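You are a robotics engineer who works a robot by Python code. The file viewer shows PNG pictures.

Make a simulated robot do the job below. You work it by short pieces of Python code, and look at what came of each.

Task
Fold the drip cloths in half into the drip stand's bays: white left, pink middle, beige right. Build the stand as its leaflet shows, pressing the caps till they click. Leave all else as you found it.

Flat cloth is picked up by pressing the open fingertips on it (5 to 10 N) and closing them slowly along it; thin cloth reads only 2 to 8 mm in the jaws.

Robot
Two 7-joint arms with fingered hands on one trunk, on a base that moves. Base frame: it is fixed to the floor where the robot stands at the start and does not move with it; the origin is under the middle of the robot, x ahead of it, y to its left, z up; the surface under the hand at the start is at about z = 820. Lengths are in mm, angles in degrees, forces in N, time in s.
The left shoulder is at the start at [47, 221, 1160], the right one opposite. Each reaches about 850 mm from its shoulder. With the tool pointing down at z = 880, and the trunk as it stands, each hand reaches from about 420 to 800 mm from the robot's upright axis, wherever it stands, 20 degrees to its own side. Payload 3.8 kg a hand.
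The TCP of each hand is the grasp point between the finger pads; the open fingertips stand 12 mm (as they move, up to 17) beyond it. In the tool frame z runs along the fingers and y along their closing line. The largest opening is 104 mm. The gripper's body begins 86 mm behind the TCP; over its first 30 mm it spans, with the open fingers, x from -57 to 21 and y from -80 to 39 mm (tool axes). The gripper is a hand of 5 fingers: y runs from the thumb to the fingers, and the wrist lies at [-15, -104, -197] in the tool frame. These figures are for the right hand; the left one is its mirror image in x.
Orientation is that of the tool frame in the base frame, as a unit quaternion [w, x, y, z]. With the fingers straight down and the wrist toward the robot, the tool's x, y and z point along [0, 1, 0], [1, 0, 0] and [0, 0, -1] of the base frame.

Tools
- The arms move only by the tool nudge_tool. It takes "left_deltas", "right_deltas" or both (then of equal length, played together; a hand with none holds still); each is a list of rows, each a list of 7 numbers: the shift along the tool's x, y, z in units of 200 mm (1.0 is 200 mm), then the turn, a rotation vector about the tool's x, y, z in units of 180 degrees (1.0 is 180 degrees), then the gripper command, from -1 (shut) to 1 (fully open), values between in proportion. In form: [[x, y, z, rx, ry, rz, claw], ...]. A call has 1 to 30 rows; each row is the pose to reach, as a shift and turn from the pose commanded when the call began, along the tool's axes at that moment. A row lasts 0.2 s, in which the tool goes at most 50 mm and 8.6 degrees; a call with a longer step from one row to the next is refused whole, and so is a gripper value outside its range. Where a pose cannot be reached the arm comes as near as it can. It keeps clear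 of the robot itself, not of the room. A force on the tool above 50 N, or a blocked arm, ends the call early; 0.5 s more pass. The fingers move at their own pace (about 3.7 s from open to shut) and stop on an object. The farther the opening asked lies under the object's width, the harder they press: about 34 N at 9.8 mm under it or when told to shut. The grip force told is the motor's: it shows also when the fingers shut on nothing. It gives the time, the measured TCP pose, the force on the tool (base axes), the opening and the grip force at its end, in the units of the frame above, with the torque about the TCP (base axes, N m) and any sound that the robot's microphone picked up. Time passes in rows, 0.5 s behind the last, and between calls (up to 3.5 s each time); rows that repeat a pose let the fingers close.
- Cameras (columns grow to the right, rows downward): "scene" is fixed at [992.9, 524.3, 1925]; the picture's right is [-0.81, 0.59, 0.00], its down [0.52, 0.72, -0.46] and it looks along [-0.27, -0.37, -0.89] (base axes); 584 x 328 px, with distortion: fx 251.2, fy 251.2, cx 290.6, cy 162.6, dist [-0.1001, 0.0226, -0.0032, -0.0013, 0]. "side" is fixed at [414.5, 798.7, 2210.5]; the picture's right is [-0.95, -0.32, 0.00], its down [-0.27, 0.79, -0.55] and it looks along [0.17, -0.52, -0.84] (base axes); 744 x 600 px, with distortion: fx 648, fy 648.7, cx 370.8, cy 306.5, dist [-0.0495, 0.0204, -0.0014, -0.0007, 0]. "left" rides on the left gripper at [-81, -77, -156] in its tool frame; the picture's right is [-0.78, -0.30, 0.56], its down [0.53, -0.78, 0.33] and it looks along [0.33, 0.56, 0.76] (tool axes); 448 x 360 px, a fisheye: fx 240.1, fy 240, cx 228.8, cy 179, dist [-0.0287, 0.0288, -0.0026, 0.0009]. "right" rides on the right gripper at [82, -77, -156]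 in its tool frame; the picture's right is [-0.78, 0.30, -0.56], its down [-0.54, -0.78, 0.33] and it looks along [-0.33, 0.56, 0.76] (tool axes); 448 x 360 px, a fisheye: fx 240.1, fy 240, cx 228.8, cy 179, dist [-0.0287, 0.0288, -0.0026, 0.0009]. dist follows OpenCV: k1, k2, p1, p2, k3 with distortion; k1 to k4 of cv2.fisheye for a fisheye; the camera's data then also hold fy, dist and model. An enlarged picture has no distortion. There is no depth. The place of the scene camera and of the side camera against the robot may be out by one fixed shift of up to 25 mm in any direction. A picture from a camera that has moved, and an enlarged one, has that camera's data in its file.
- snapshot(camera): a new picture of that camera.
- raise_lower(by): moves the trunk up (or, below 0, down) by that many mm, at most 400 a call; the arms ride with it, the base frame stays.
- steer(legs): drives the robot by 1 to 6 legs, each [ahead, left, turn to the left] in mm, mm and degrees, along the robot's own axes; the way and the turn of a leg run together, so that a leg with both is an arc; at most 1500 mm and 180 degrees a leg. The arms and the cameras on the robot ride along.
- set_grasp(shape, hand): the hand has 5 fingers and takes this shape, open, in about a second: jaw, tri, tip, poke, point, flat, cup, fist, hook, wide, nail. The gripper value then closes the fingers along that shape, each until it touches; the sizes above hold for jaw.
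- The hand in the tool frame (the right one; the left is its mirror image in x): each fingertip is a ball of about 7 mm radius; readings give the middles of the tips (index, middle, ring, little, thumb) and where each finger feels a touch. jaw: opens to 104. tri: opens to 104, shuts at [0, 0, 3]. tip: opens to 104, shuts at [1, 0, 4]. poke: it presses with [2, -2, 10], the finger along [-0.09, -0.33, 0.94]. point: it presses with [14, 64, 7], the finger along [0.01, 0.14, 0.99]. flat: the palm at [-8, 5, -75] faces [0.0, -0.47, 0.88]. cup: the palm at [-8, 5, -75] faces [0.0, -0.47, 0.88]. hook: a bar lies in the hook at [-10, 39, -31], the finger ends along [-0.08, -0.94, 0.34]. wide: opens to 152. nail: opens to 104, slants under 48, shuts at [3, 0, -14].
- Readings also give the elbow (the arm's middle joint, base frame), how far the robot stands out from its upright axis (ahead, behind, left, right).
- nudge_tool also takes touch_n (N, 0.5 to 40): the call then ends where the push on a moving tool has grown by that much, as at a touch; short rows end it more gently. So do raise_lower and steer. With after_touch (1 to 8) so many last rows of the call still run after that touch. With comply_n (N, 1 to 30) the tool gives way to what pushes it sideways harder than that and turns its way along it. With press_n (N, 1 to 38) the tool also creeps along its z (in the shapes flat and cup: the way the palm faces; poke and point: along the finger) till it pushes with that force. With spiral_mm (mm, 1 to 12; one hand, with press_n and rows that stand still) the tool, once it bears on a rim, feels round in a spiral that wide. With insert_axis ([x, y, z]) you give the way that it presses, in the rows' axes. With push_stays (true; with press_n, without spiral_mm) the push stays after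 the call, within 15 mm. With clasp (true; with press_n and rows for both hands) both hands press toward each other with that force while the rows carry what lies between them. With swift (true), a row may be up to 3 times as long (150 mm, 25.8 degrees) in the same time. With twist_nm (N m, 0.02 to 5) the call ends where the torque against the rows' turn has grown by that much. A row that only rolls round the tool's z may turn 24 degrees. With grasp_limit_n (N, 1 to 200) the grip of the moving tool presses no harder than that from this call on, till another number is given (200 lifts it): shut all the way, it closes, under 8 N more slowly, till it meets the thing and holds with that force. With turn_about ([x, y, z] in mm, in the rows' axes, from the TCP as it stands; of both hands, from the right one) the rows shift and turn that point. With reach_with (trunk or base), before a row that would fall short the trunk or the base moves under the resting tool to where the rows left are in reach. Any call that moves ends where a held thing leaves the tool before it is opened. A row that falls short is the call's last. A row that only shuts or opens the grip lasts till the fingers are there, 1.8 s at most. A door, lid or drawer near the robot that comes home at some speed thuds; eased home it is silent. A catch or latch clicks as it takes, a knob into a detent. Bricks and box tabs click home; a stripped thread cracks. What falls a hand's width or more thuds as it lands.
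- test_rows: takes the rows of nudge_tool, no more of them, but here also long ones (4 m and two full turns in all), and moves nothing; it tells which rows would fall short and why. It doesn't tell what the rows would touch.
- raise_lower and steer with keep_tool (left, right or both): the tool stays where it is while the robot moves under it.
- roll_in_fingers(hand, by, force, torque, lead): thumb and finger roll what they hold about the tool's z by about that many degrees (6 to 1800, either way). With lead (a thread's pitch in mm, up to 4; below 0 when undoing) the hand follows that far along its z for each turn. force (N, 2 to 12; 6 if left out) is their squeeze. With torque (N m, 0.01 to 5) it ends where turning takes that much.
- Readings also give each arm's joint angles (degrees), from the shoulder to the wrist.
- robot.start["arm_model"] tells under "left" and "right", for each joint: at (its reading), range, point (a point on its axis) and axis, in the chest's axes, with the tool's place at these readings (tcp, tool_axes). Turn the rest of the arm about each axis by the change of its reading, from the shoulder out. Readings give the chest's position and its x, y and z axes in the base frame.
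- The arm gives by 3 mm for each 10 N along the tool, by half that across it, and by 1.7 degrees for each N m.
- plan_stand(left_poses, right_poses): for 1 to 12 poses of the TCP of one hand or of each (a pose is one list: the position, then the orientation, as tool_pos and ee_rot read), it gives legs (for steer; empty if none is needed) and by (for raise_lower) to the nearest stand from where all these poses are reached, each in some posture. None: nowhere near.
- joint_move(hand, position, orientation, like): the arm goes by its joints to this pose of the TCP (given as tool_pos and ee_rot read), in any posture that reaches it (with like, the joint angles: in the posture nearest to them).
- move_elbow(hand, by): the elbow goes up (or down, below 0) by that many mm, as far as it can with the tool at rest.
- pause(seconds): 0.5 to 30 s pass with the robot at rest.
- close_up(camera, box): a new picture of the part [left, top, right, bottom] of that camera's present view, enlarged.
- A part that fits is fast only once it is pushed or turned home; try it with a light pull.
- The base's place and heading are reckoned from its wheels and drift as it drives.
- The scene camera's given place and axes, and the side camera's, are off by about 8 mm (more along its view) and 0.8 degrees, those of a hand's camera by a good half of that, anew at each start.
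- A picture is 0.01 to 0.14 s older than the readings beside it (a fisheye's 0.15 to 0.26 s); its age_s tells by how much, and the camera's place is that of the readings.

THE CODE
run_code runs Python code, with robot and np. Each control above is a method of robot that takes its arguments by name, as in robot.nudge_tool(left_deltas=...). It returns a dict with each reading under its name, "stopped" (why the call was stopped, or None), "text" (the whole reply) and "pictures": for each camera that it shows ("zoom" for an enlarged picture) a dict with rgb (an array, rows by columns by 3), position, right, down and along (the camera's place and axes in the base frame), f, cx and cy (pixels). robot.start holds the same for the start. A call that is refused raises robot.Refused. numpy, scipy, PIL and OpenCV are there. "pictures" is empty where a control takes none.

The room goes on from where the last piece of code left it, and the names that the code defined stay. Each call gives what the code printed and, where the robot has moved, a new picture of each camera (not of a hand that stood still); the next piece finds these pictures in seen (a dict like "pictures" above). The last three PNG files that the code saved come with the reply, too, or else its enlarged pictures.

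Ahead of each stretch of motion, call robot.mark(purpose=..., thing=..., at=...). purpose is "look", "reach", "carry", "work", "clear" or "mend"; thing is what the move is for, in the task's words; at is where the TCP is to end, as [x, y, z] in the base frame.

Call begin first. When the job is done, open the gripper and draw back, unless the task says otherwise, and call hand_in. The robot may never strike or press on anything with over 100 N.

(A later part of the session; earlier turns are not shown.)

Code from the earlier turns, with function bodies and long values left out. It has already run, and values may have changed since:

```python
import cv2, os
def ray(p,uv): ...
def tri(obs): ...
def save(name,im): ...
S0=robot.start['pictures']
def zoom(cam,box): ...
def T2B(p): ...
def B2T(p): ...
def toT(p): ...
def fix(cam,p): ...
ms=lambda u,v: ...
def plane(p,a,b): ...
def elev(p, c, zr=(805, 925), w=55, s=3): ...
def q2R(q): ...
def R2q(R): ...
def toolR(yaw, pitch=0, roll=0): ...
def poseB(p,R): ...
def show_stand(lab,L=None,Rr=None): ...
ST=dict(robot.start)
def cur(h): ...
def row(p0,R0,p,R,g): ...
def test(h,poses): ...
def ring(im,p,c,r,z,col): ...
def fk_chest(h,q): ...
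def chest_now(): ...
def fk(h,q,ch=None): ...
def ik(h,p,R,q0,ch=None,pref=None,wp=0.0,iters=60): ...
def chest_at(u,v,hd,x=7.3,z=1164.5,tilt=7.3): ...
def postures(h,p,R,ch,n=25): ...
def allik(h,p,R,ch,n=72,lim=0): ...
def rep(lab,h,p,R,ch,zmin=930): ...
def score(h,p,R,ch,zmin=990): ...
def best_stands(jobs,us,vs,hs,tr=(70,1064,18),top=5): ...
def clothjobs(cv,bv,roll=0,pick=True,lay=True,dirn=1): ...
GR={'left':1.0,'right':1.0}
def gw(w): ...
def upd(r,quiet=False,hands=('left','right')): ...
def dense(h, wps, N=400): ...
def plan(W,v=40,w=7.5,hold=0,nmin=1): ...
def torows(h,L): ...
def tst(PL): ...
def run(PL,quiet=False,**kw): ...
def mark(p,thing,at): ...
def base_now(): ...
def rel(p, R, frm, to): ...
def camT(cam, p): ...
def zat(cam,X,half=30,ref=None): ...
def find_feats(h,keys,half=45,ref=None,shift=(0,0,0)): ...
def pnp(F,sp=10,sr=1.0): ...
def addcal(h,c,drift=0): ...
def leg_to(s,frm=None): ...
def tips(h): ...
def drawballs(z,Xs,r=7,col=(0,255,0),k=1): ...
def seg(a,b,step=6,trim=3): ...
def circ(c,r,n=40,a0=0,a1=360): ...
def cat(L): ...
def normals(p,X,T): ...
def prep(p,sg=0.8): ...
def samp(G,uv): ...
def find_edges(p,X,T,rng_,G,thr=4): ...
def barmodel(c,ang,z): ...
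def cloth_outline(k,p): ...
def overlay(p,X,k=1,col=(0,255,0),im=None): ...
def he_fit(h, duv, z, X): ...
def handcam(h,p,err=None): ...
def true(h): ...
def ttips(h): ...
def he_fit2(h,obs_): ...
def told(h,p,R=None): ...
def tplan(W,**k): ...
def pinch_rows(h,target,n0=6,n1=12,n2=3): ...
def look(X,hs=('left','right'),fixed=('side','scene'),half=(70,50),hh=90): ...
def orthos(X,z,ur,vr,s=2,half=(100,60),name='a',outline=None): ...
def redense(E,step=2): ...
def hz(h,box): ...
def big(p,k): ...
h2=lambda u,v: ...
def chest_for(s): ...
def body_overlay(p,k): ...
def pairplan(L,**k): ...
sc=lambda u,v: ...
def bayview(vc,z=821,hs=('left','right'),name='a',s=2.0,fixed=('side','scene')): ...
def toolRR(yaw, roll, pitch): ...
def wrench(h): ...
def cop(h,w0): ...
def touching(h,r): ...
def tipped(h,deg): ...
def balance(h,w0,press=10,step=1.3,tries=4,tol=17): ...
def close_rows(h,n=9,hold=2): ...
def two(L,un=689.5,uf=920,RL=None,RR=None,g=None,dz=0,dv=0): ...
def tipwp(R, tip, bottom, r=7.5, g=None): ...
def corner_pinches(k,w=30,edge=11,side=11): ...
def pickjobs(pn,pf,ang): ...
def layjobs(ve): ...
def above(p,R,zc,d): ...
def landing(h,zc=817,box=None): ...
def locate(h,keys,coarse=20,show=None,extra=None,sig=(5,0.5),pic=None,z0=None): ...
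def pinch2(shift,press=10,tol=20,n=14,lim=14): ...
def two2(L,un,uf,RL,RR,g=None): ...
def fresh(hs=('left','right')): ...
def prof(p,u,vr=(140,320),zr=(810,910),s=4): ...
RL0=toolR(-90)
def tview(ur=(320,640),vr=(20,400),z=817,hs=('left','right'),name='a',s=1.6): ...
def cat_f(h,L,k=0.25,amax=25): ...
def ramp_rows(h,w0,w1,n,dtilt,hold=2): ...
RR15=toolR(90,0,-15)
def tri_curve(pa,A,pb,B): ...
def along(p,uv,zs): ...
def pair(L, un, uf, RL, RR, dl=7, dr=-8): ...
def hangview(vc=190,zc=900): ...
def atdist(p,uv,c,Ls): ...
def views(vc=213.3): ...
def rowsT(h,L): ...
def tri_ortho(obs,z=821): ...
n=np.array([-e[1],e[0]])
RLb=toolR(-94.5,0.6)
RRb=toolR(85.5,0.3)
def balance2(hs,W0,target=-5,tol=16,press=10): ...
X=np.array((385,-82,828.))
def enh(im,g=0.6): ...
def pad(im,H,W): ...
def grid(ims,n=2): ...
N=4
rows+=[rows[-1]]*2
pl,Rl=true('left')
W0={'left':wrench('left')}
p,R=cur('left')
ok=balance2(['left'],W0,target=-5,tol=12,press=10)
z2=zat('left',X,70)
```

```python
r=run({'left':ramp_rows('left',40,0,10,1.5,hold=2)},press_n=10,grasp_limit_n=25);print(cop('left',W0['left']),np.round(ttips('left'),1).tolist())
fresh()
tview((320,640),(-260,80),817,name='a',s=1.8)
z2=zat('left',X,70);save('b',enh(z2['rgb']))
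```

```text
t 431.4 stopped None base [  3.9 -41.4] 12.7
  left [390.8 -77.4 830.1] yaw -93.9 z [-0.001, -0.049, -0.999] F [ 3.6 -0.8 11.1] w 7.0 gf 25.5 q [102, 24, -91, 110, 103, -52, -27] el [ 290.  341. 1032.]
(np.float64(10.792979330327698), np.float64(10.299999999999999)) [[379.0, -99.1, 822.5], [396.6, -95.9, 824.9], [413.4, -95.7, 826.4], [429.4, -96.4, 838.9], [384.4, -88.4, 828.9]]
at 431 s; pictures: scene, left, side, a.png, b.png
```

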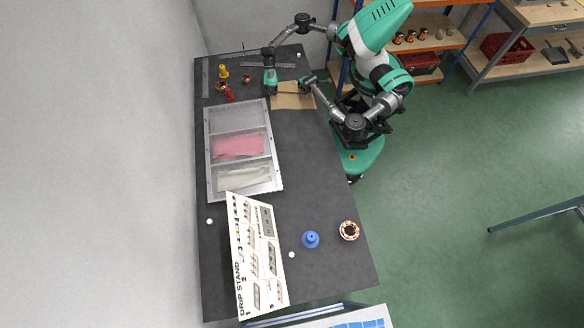

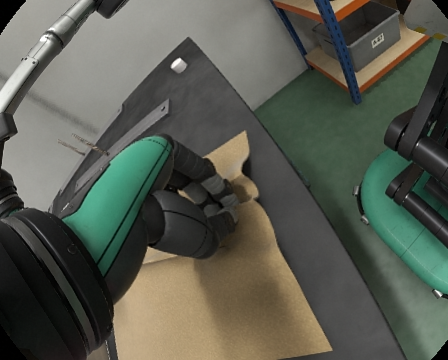

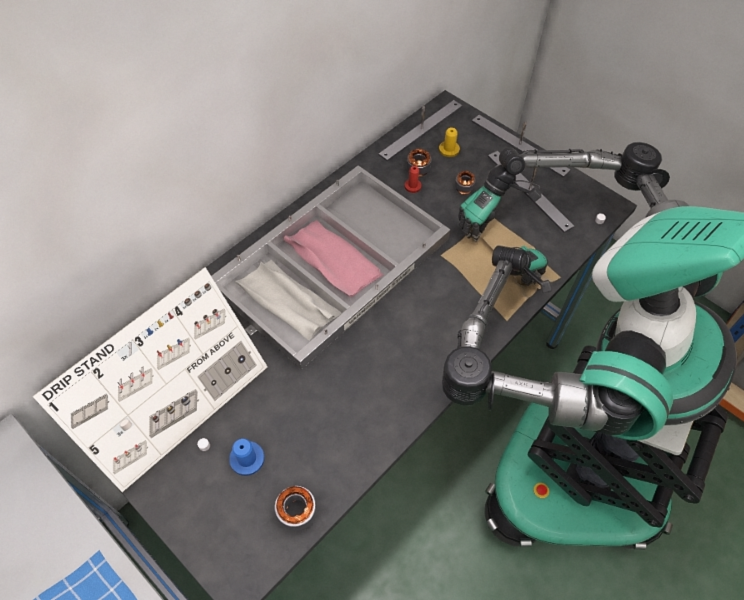

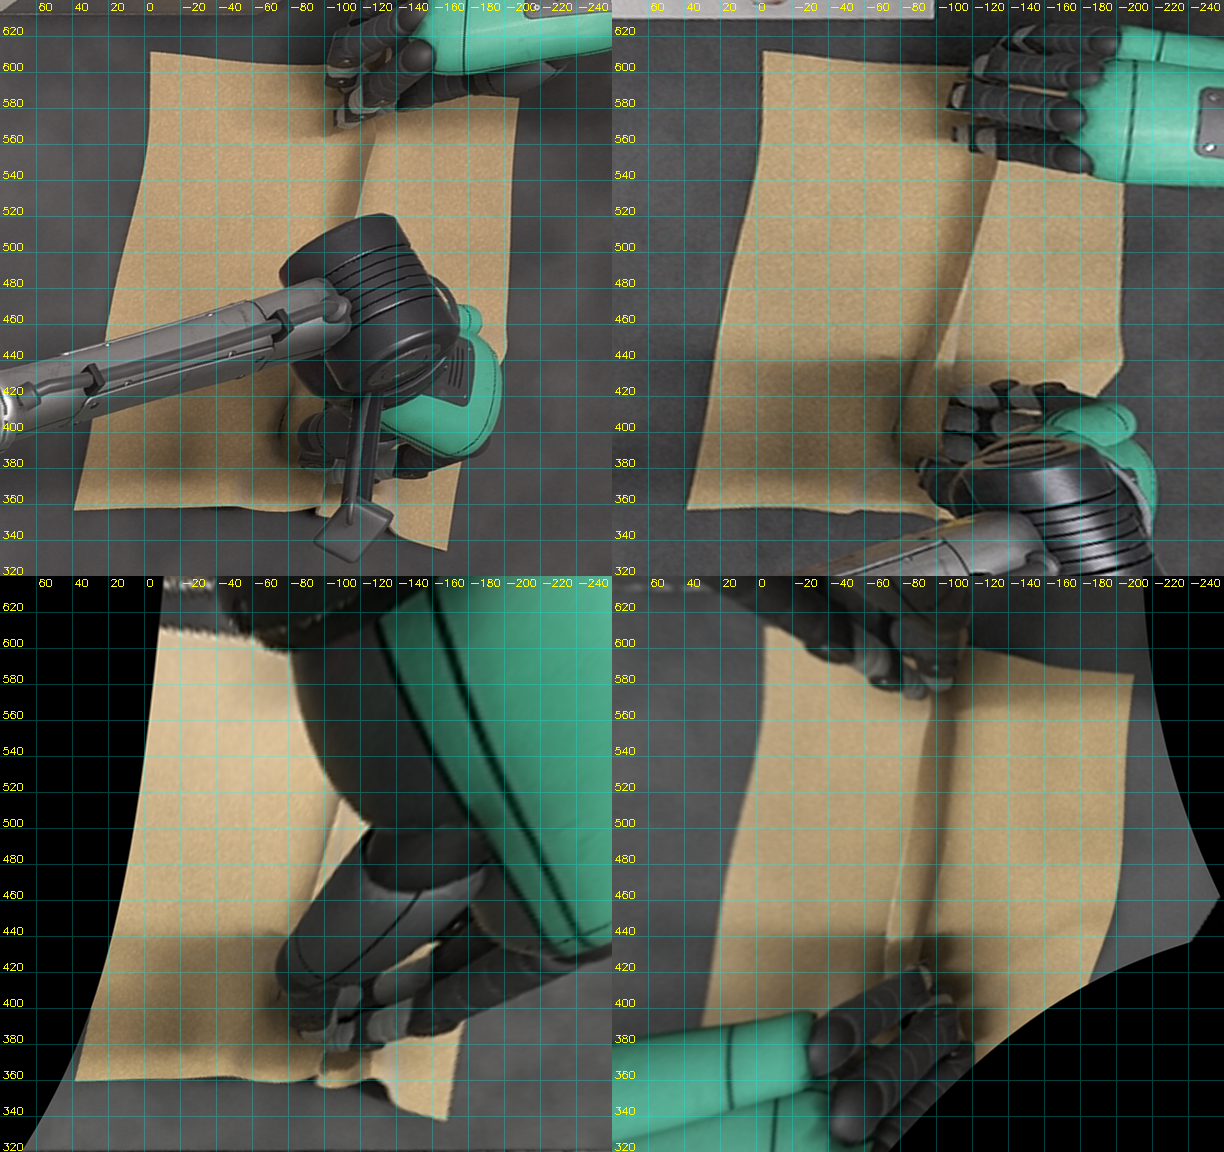

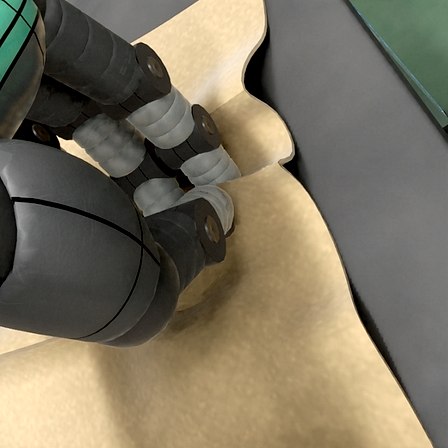

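```python
mark('mend','beige cloth',(386,-78,827))
pl,Rl=true('left')
r=run(tplan({'left':[(pl+[0,0,3],Rl,gw(14)),(pl+[0,0,8],Rl,gw(20)),(pl+[0,1,18],RLb,gw(24)),((386,-78,848),RLb,gw(36))]},v=6,nmin=9,hold=2))
print(np.round(ttips('left'),1).tolist())
fresh()
tview((320,640),(-260,80),817,name='a',s=1.8)
z2=zat('left',X,70);save('b',enh(z2['rgb']))
```

```text
t 433.8 stopped None base [  3.9 -41.4] 12.7
  left [388.9 -68.5 847. ] yaw -94.0 z [0.003, -0.004, -1.0] F [0.3 0.4 0. ] w 35.5 gf 0.0 q [105, 24, -90, 110, 104, -55, -25] el [ 291.  342. 1044.]
[[377.2, -101.3, 839.4], [393.8, -102.3, 839.7], [409.9, -104.5, 842.0], [425.6, -107.8, 855.7], [386.6, -50.9, 839.9]]
at 434 s; pictures: scene, left, side, a.png, b.png
```

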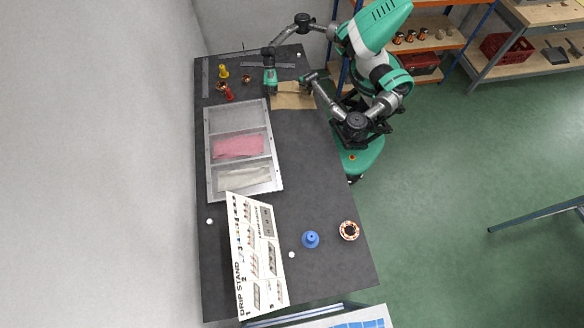

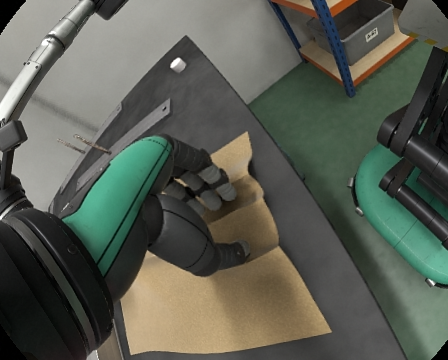

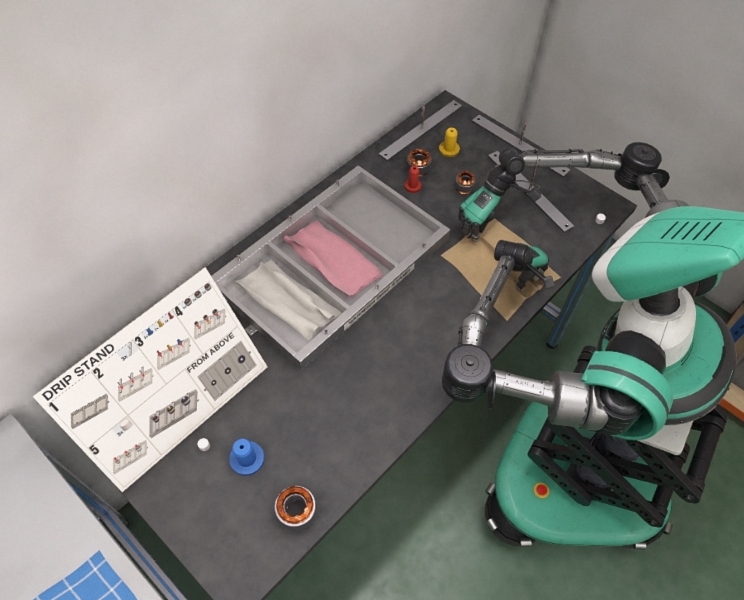

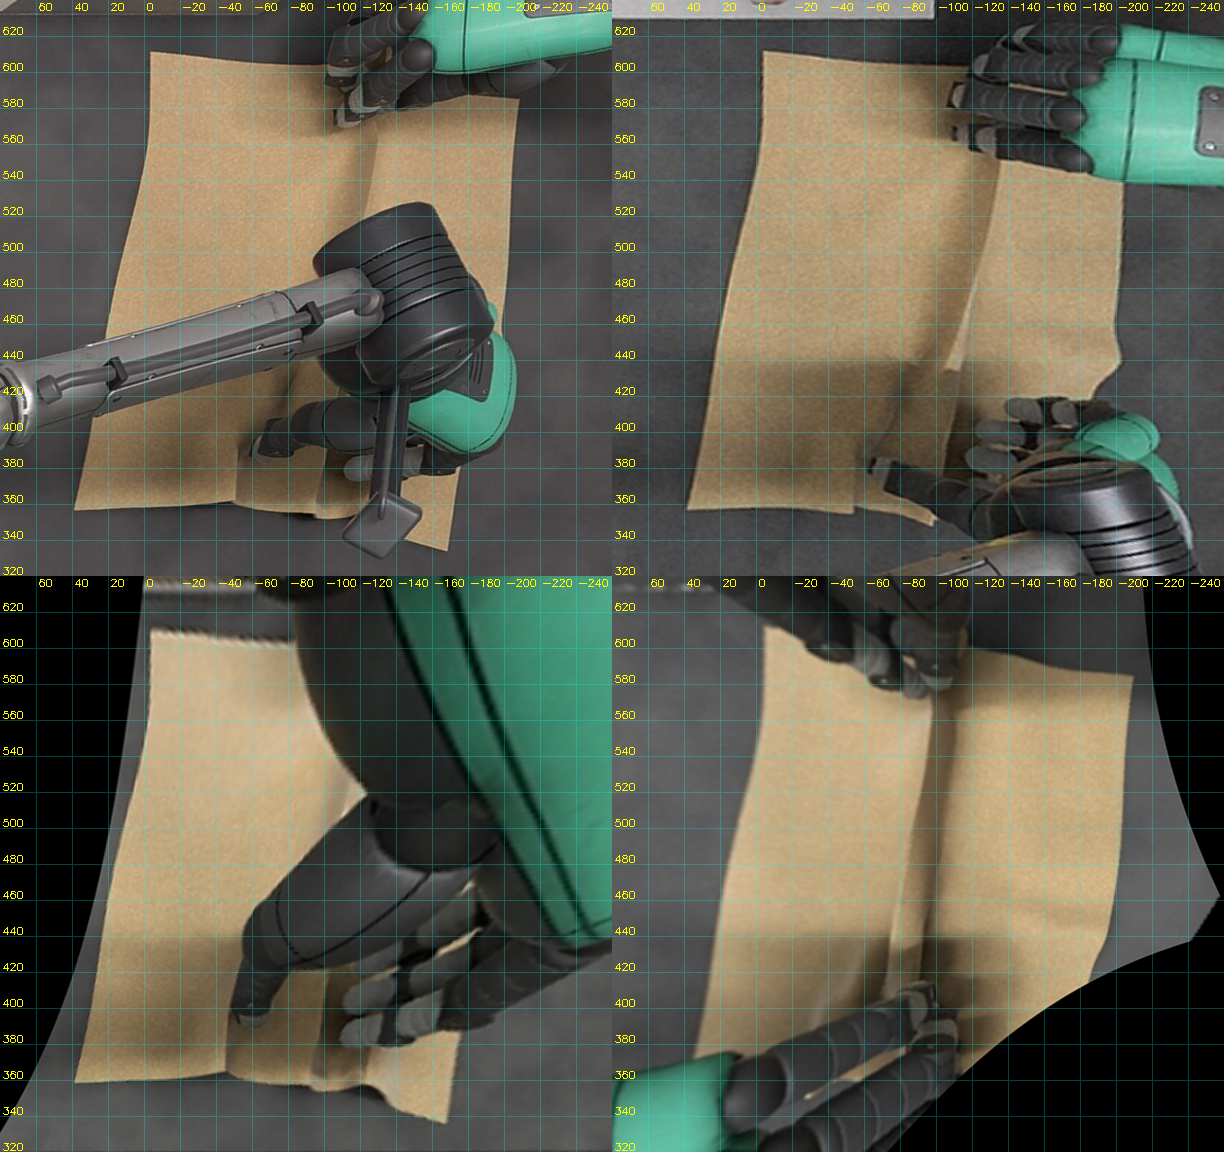

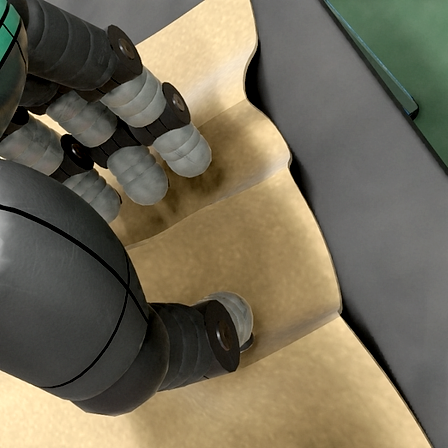

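```python
r=run(tplan({'left':[((386,-75.5,843),RLb,gw(41)),((386,-75.5,831),RLb,gw(41))]},v=6,nmin=4,hold=1),quiet=True)
W0={'left':wrench('left')};print(W0)
r=run({'left':[(*tipped('left',0.2),GR['left'])]*7},quiet=True,press_n=10)
ok=balance2(['left'],W0,target=2,tol=11,press=10);print(ok,np.round(ttips('left'),1).tolist())
def anch(h,w0,w1,N,dt,k=0.68,hold=1):
    p,R=cur(h);y=R[:,1].copy();y[2]=0;y/=np.linalg.norm(y)
    L=[(p-y*k*(w0-w1)*i/N,tipped(h,dt*i/N)[1],gw(w0+(w1-w0)*i/N)) for i in range(1,N+1)];return L+[L[-1]]*hold
if ok:
    r=run({'left':anch('left',41,22,6,0.6)},press_n=10);print(cop('left',W0['left']),np.round(ttips('left'),1).tolist())
fresh()
tview((320,640),(-260,80),817,name='a',s=1.8)
z2=zat('left',X,70);save('b',enh(z2['rgb']))
```

```text
{'left': array([ 0.2,  0.2,  0.3, -0. ,  0. ,  0. ])}
{'left': array([-13.9,   9.6])}
{'left': array([5. , 8.7])}
True [[378.1, -104.0, 823.0], [394.9, -106.0, 822.9], [411.3, -105.8, 826.4], [426.3, -109.5, 839.9], [389.4, -49.0, 822.9]]
t 440.2 stopped None base [  3.9 -41.4] 12.7
  left [390.7 -57.3 830.1] yaw -93.9 z [0.001, -0.028, -1.0] F [-0.8 -3.1 11.2] w 21.1 gf 1.8 q [102, 27, -90, 111, 103, -54, -28] el [ 282.  354. 1030.]
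(np.float64(26.6464858796186), np.float64(10.899999999999999)) [[379.2, -85.3, 822.7], [396.1, -84.1, 824.1], [413.1, -83.3, 825.7], [427.9, -84.8, 838.5], [386.8, -55.2, 825.2]]
at 441 s; pictures: scene, left, side, a.png, b.png
```

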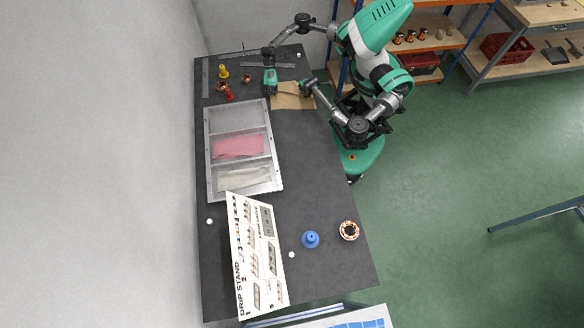

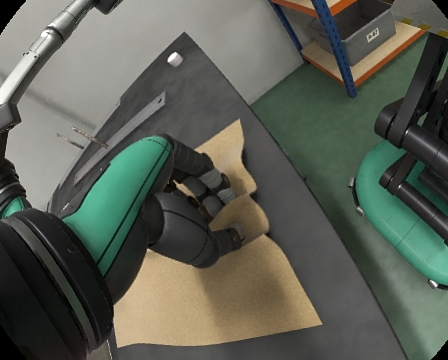

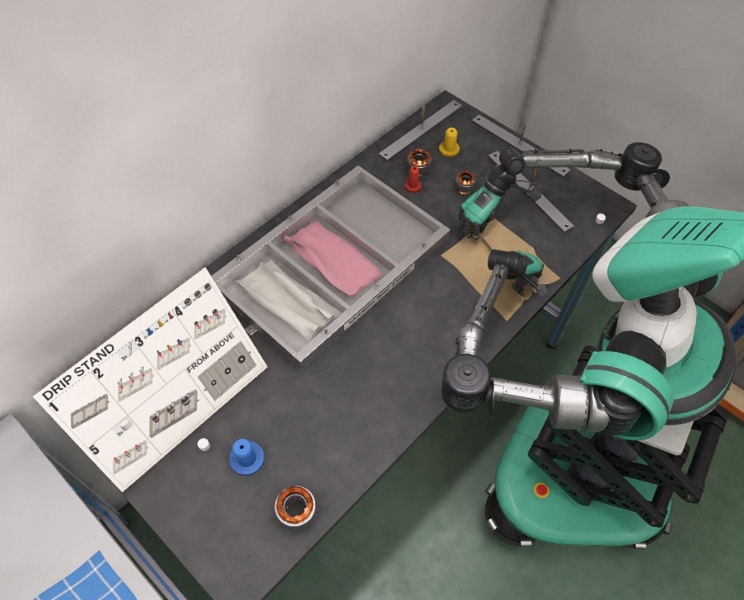

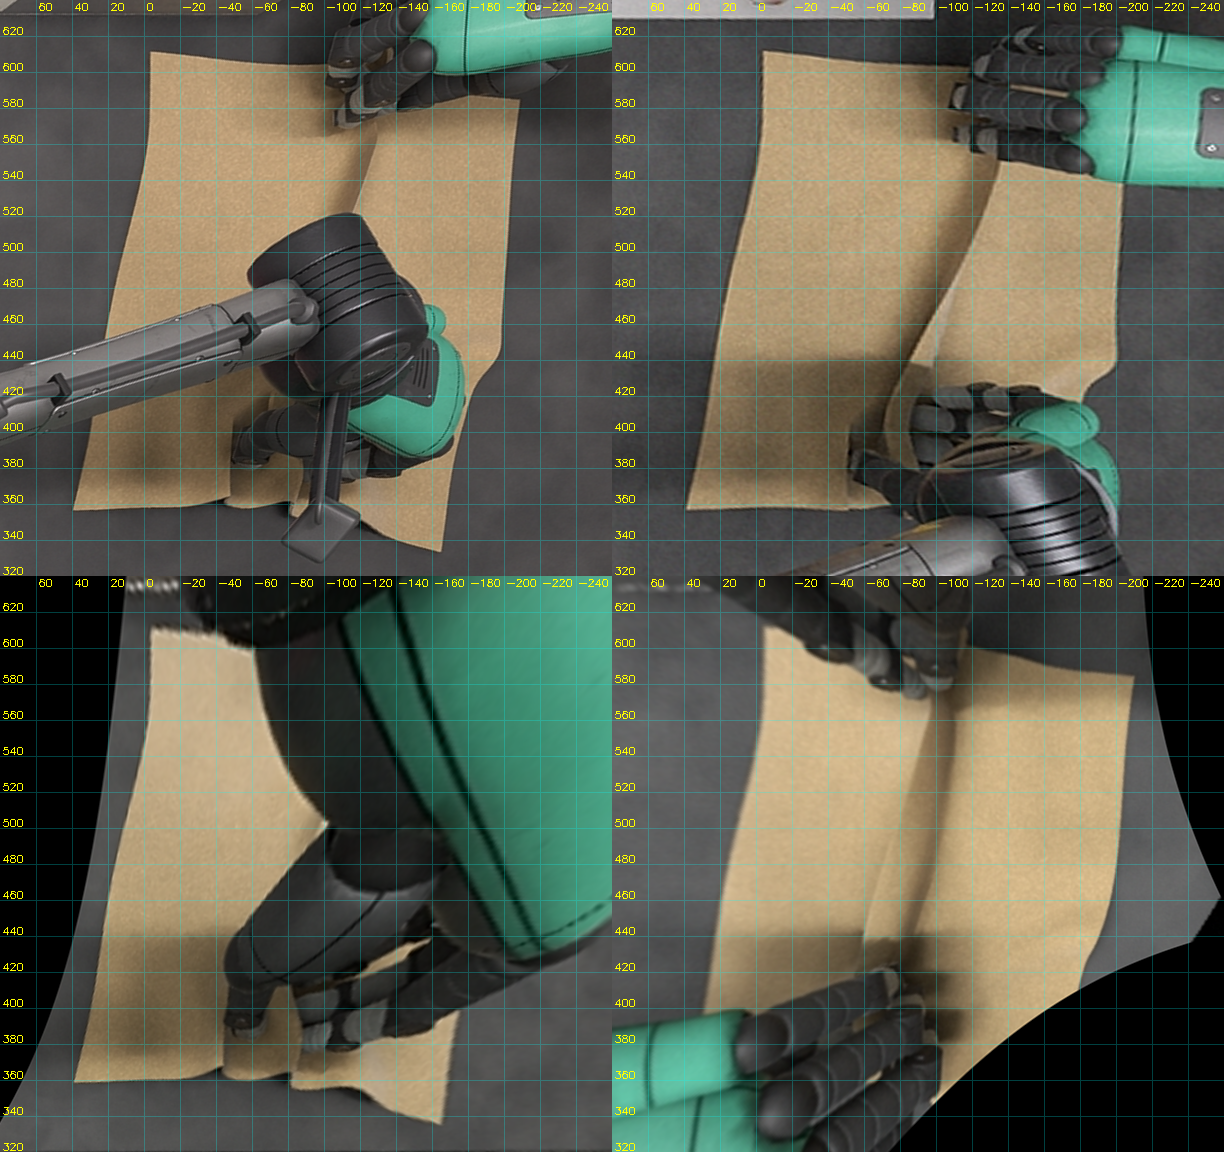

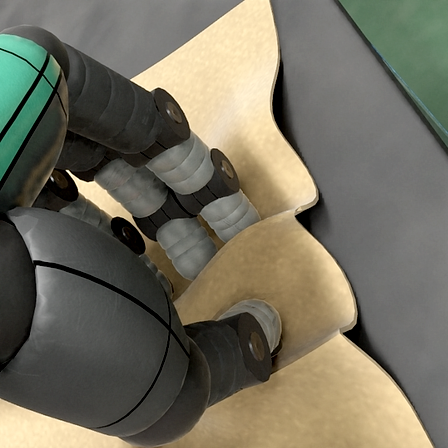

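```python
r=run({'left':anch('left',22,0,6,1.0,k=0.45,hold=3)},press_n=9,grasp_limit_n=25);print(cop('left',W0['left']),np.round(ttips('left'),1).tolist())
z2=zat('left',X,70);save('b',enh(z2['rgb']))
print(ST['left_grip_width'],ST['left_gripper_force'])
pl,Rl=true('left');pr,Rr=true('right');print(pl,pr,np.linalg.norm((pl-pr)[:2]))
print(RL0.round(3),RR15.round(3))
```

```text
t 442.7 stopped None base [  3.8 -41.4] 12.7
  left [391.2 -48.6 829.9] yaw -93.9 z [0.0, -0.045, -0.999] F [ 1.3 -7.2 10.4] w 9.7 gf 25.6 q [101, 29, -90, 112, 104, -54, -30] el [ 275.  364. 1026.]
(np.float64(5.871584660911946), np.float64(10.1)) [[380.0, -72.0, 822.8], [397.2, -71.0, 822.5], [414.7, -68.3, 825.0], [428.8, -71.4, 838.0], [386.3, -57.8, 826.5]]
9.7 25.6
[387.2 -57.  826. ] [ 574.1 -102.7  843.7] 192.3411288839068
[[ 1.  0.  0.]
 [ 0. -1.  0.]
 [ 0.  0. -1.]] [[-1.   0.   0.3]
 [ 0.   1.  -0. ]
 [-0.3  0.  -1. ]]
at 443 s; pictures: scene, left, side, b.png
```

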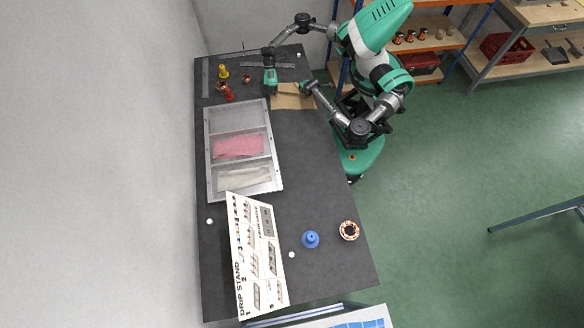

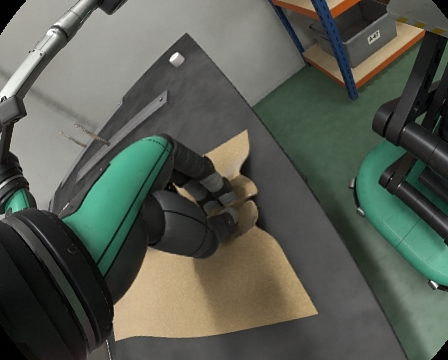

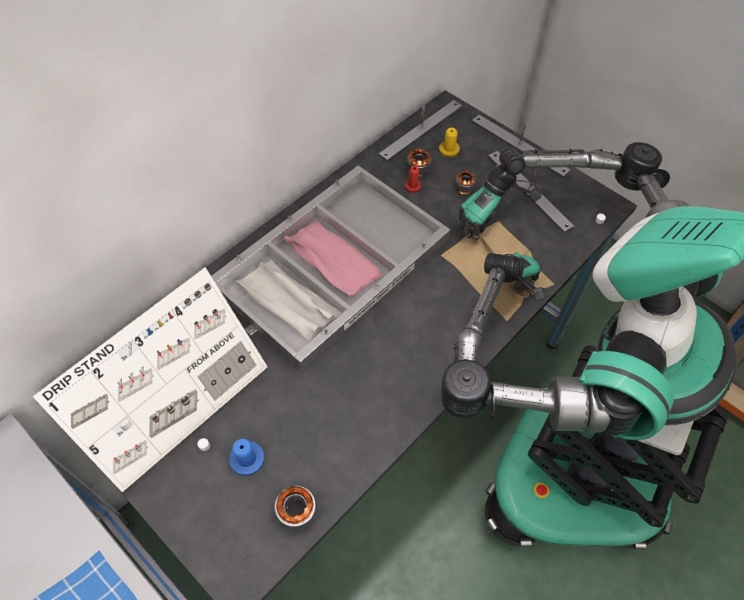

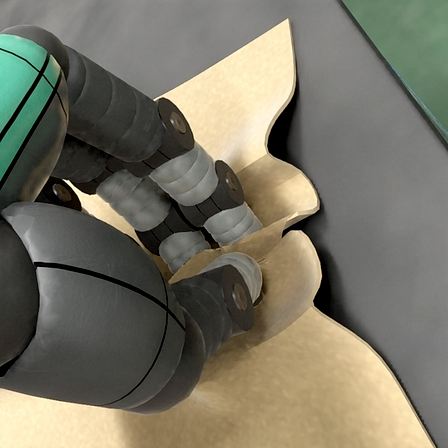

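```python
RR0=toolR(90)
mark('carry','beige cloth',(640,-120,975))
W={'left':[(pl+[0,-3,25],Rl,None),((390,-78,905),RLb,None),((402,-90,955),RL0,None),((430,-103,975),RL0,None)],
   'right':[(pr+[0,1,12],Rr,None),((577,-96,900),RRb,None),((590,-99,952),RR0,None),((618,-109,972),RR0,None)]}
PL=tplan(W,v=18,hold=2);print(len(PL['left']));tst(PL)
r=run(PL)
fresh()
Xc=np.array((525,-110,910.))
za=zat('side',Xc,70,S0['side']);zb=zat('scene',Xc,42,S0['scene'])
save('a',grid([za['rgb'],cv2.resize(zb['rgb'],None,fx=1.3,fy=1.3)]));save('b',grid([big(seen['left'],2),big(seen['right'],2)]))
```

```text
13
test 13 rows: every row is in reach
t 445.5 stopped None base [  3.8 -41.4] 12.7
  left [434.5 -92.2 973.7] yaw -89.7 z [-0.001, 0.014, -1.0] F [1.  0.5 0.3] w 7.2 gf 25.2 q [115, 15, -80, 94, 114, -68, -22] el [ 306.  299. 1102.]
  right [625.  -92.1 973.1] yaw 91.6 z [-0.006, 0.007, -1.0] F [-0.7  0.3  0.4] w 0.0 gf 24.8 q [108, 47, -74, 76, 116, -84, -47] el [ 392. -382. 1066.]
at 448 s; pictures: scene, right, left, side, a.png, b.png
```

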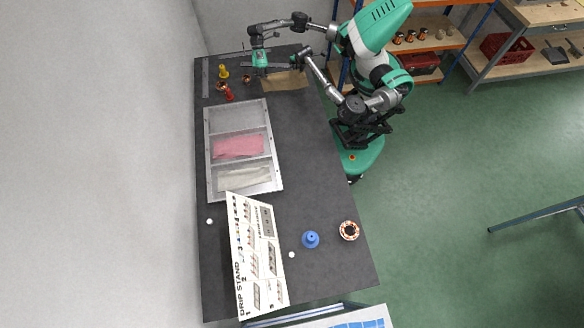

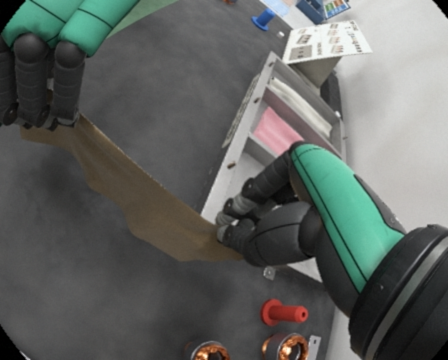

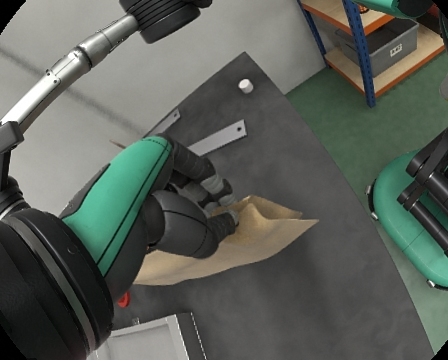

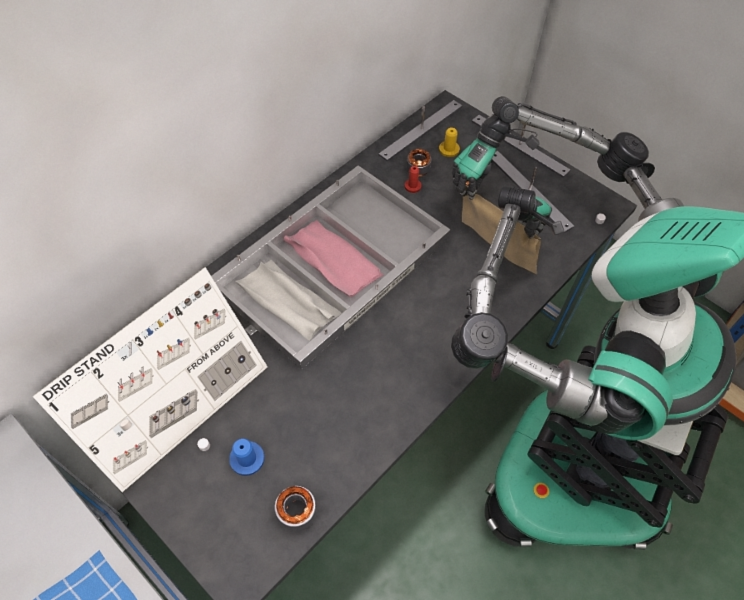

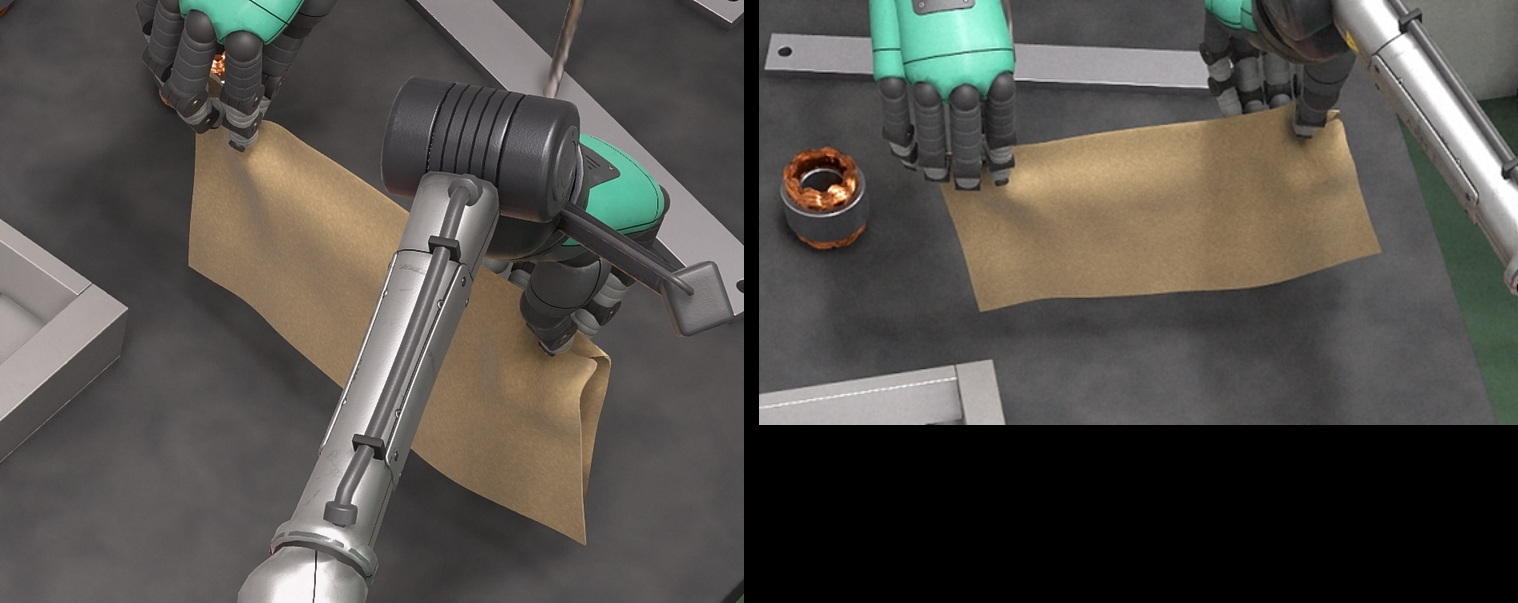

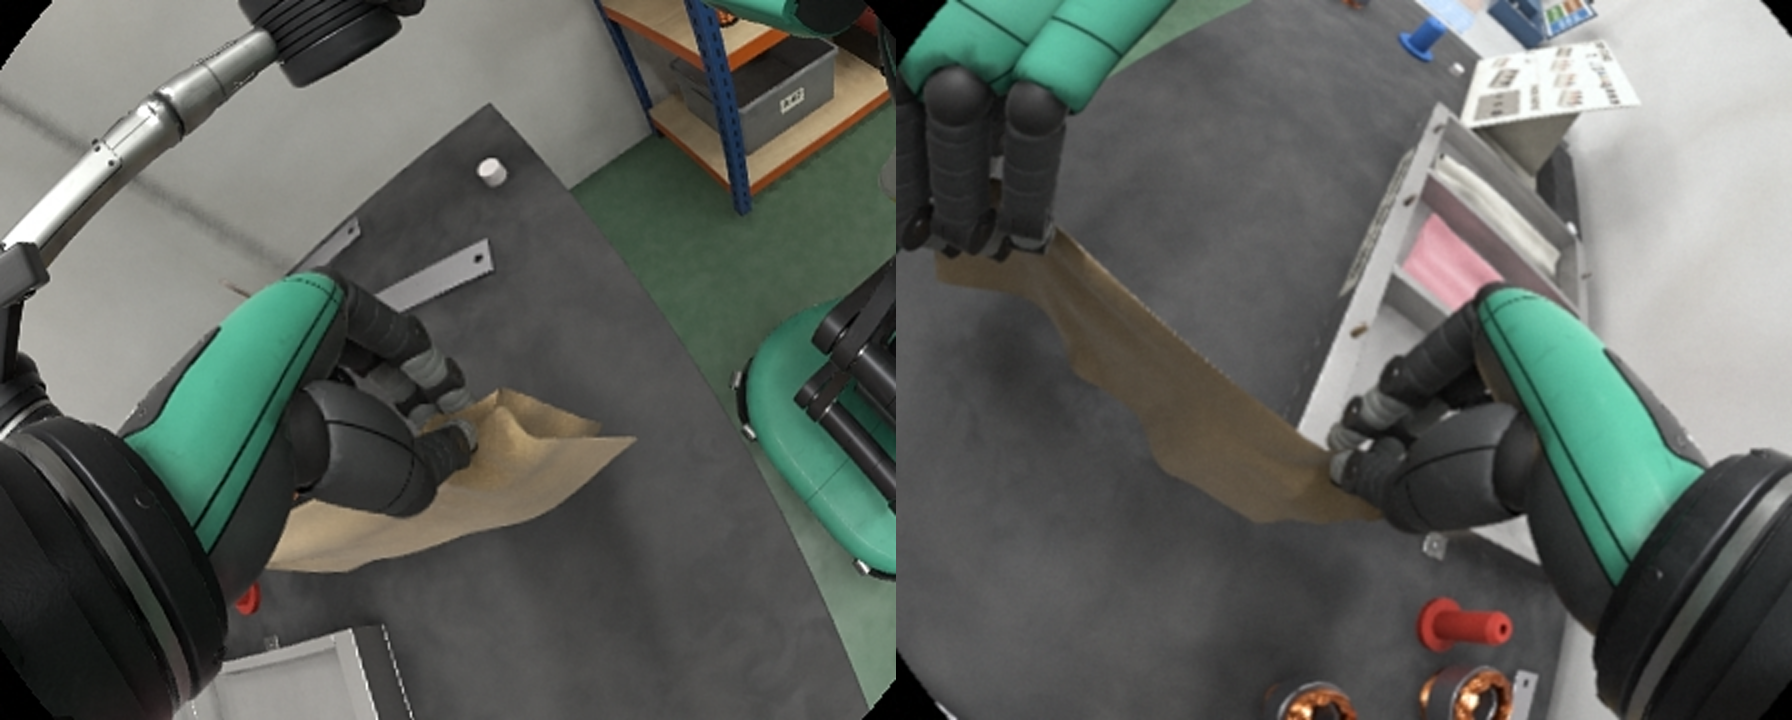

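```python
HL=handcam('left',seen['left'])
def sb(x,y): return ((x-759)/1.3,y/1.3)
print('near L',tri([(za,(586,545)),(zb,sb(1381,252)),(HL,(636/2-.25,437/2-.25))]))
print('near L fixed',tri([(za,(586,545)),(zb,sb(1381,252))]))
print('far L',tri([(za,(189,265)),(zb,sb(981,311))]))
print('near top',tri([(za,(610,358)),(HL,(501/2,389/2))]))
for z in (850,860,870,880,890):
    o,d=ray(HL,(601/2-.25,432/2-.25)) if False else (None,None)
print(true('left')[0],true('right')[0])
ZL=handcam('left',zoom('left',[220,170,340,250]));save('a',big(ZL,2))
```

```text
near L (array([374.7, -94.5, 866.4]), [np.float64(1.3497327891434585), np.float64(1.4543253839520203), np.float64(2.7187776893114344)])
near L fixed (array([373.3, -94.5, 866.1]), [np.float64(0.2221485816022983), np.float64(0.22214858160246043)])
far L (array([ 631.9, -114.1,  845.4]), [np.float64(0.1398462186047692), np.float64(0.13984621860484162)])
near top (array([ 398.7, -103. ,  982.6]), [np.float64(1.6278763776320868), np.float64(1.627876377632174)])
[ 430.5 -100.6  969.8] [ 619.  -108.4  971.2]
at 452 s; pictures: a.png
```

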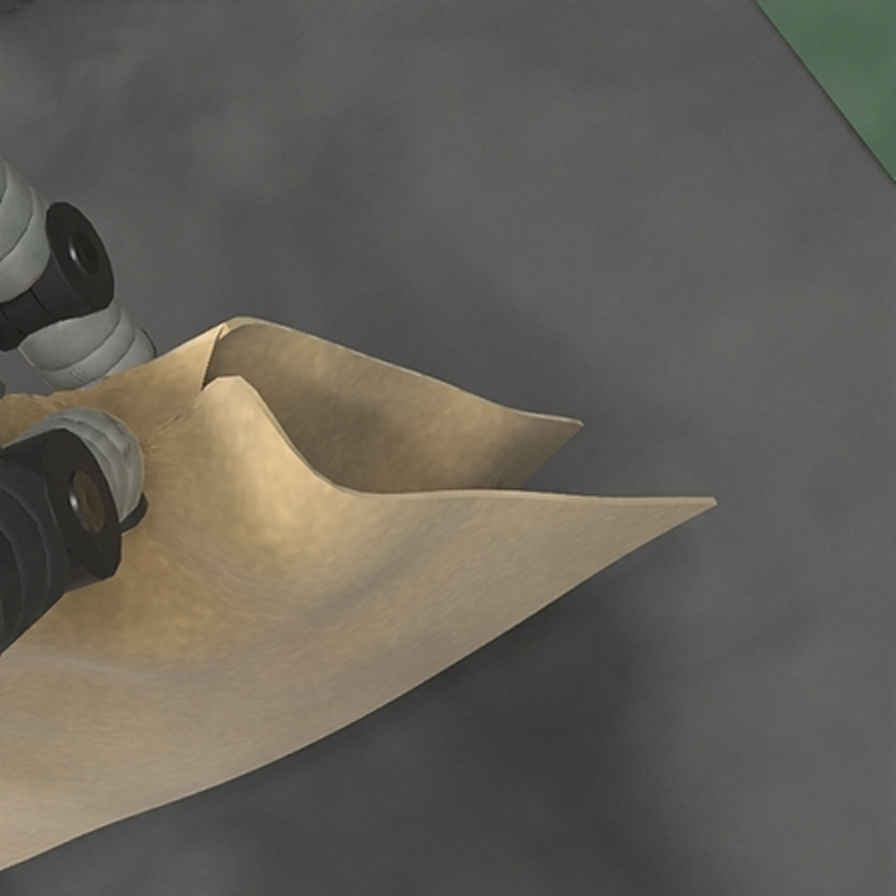

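```python
bn=base_now();print(bn)
D=np.array([182-3.8,100+41.4,0])
for zn,zf,uf,vv in ((1008,1028,907,-55),(1000,1020,900,-55),(990,1010,907,-55)):
    W={'left':[(np.array((uf-187,vv+7,zn))-D,RL0,None)],'right':[(np.array((uf,vv,zf))-D,RR15,None)]}
    tst(tplan(W,v=25))
```

```text
[  3.8 -41.4  12.7]
test 8 rows: every row is in reach
test 7 rows: every row is in reach
test 7 rows: every row is in reach
at 457 s; pictures: scene, left, side
```

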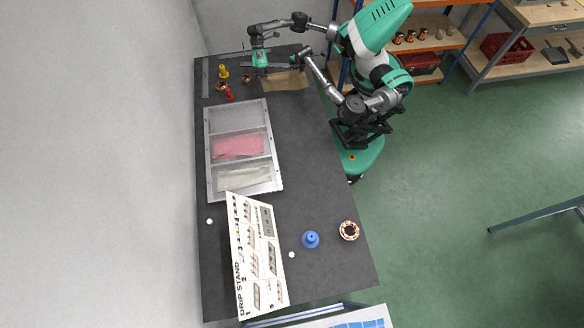

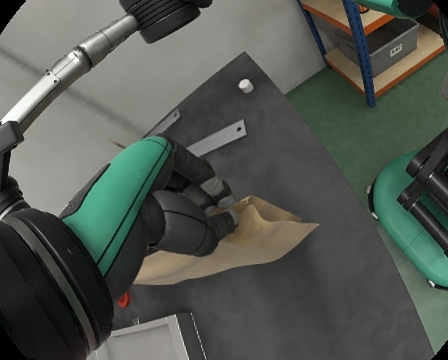

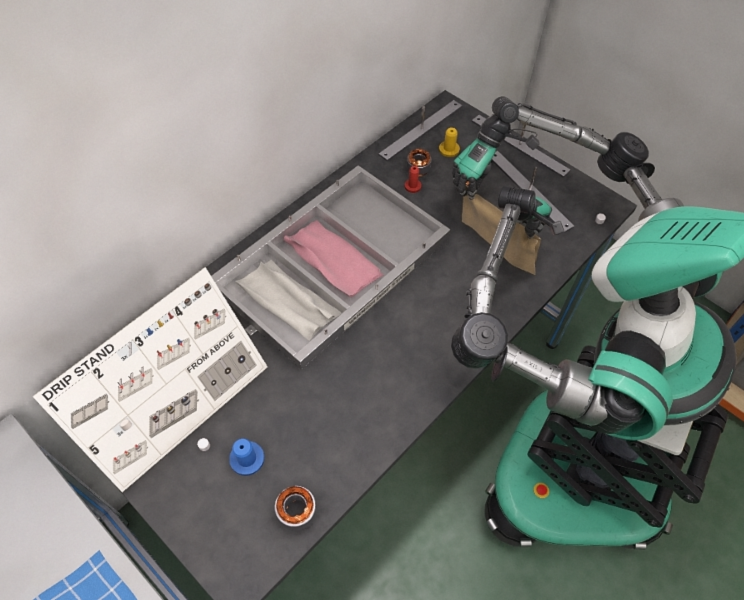

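```python
RR10=toolR(90,0,-10);print(RR10.round(2))
W={'left':[((470,-125,1003),RL0,None),(np.array((718,-48,1008))-D,RL0,None)],'right':[((657,-132,1015),toolR(90,0,-5),None),(np.array((905,-55,1028))-D,RR10,None)]}
PL=tplan(W,v=25,hold=0);ok=tst(PL)
if ok:
    mark('carry','beige cloth',(905,-55,1028))
    r=run(PL)
    lg=leg_to((182,100,12));print(lg)
    r=robot.steer(legs=[lg]);upd(r)
    im1=locate('left',['tray','table'],20);im2=locate('right',['tray','table','leaf','A'],20)
    save('a',grid([im1,im2]))
```

```text
[[-1.   0.   0.2]
 [ 0.   1.  -0. ]
 [-0.2  0.  -1. ]]
test 8 rows: every row is in reach
t 463.9 stopped None base [  3.9 -41.4] 12.7
  left [ 543.9 -181.6 1012.8] yaw -89.3 z [0.0, -0.002, -1.0] F [1.  0.8 0.3] w 2.7 gf 25.2 q [122, -18, -84, 37, 125, -76, -44] el [ 313.  129. 1130.]
  right [ 732.5 -180.9 1030.8] yaw 91.4 z [0.167, 0.002, -0.986] F [-0.7  0.1  0.5] w 0.0 gf 25.1 q [118, 33, -74, 33, 111, -94, -75] el [ 410. -318. 1114.]
[204.28012082936885, 99.92591256252051, -0.7300000000000004]
t 466.9 stopped None base [179.6  98.2] 11.7
  left [ 717.5  -45.8 1012.4] yaw -90.0 z [0.002, -0.002, -1.0] F [ 0.8  0.5 -0.1] w 2.7 gf 24.8 q [122, -18, -84, 38, 125, -76, -44] el [ 491.  269. 1130.]
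  right [ 906.   -48.7 1031.2] yaw 90.6 z [0.166, -0.003, -0.986] F [-1.   0.2  0.6] w 0.0 gf 25.2 q [118, 33, -74, 34, 111, -94, -75] el [ 582. -182. 1114.]
left err [ -8.  -15.5  -1.7] [0.01, -0.03, -0.62] pts 242 / 273 med px 0.15 true [ 709.5  -61.3 1010.7]
right err [ -6.4 -23.6  -2. ] [0.01, 0.12, -1.27] pts 511 / 732 med px 0.38 true [ 899.6  -72.3 1029.2]
at 469 s; pictures: scene, right, left, side, a.png
```

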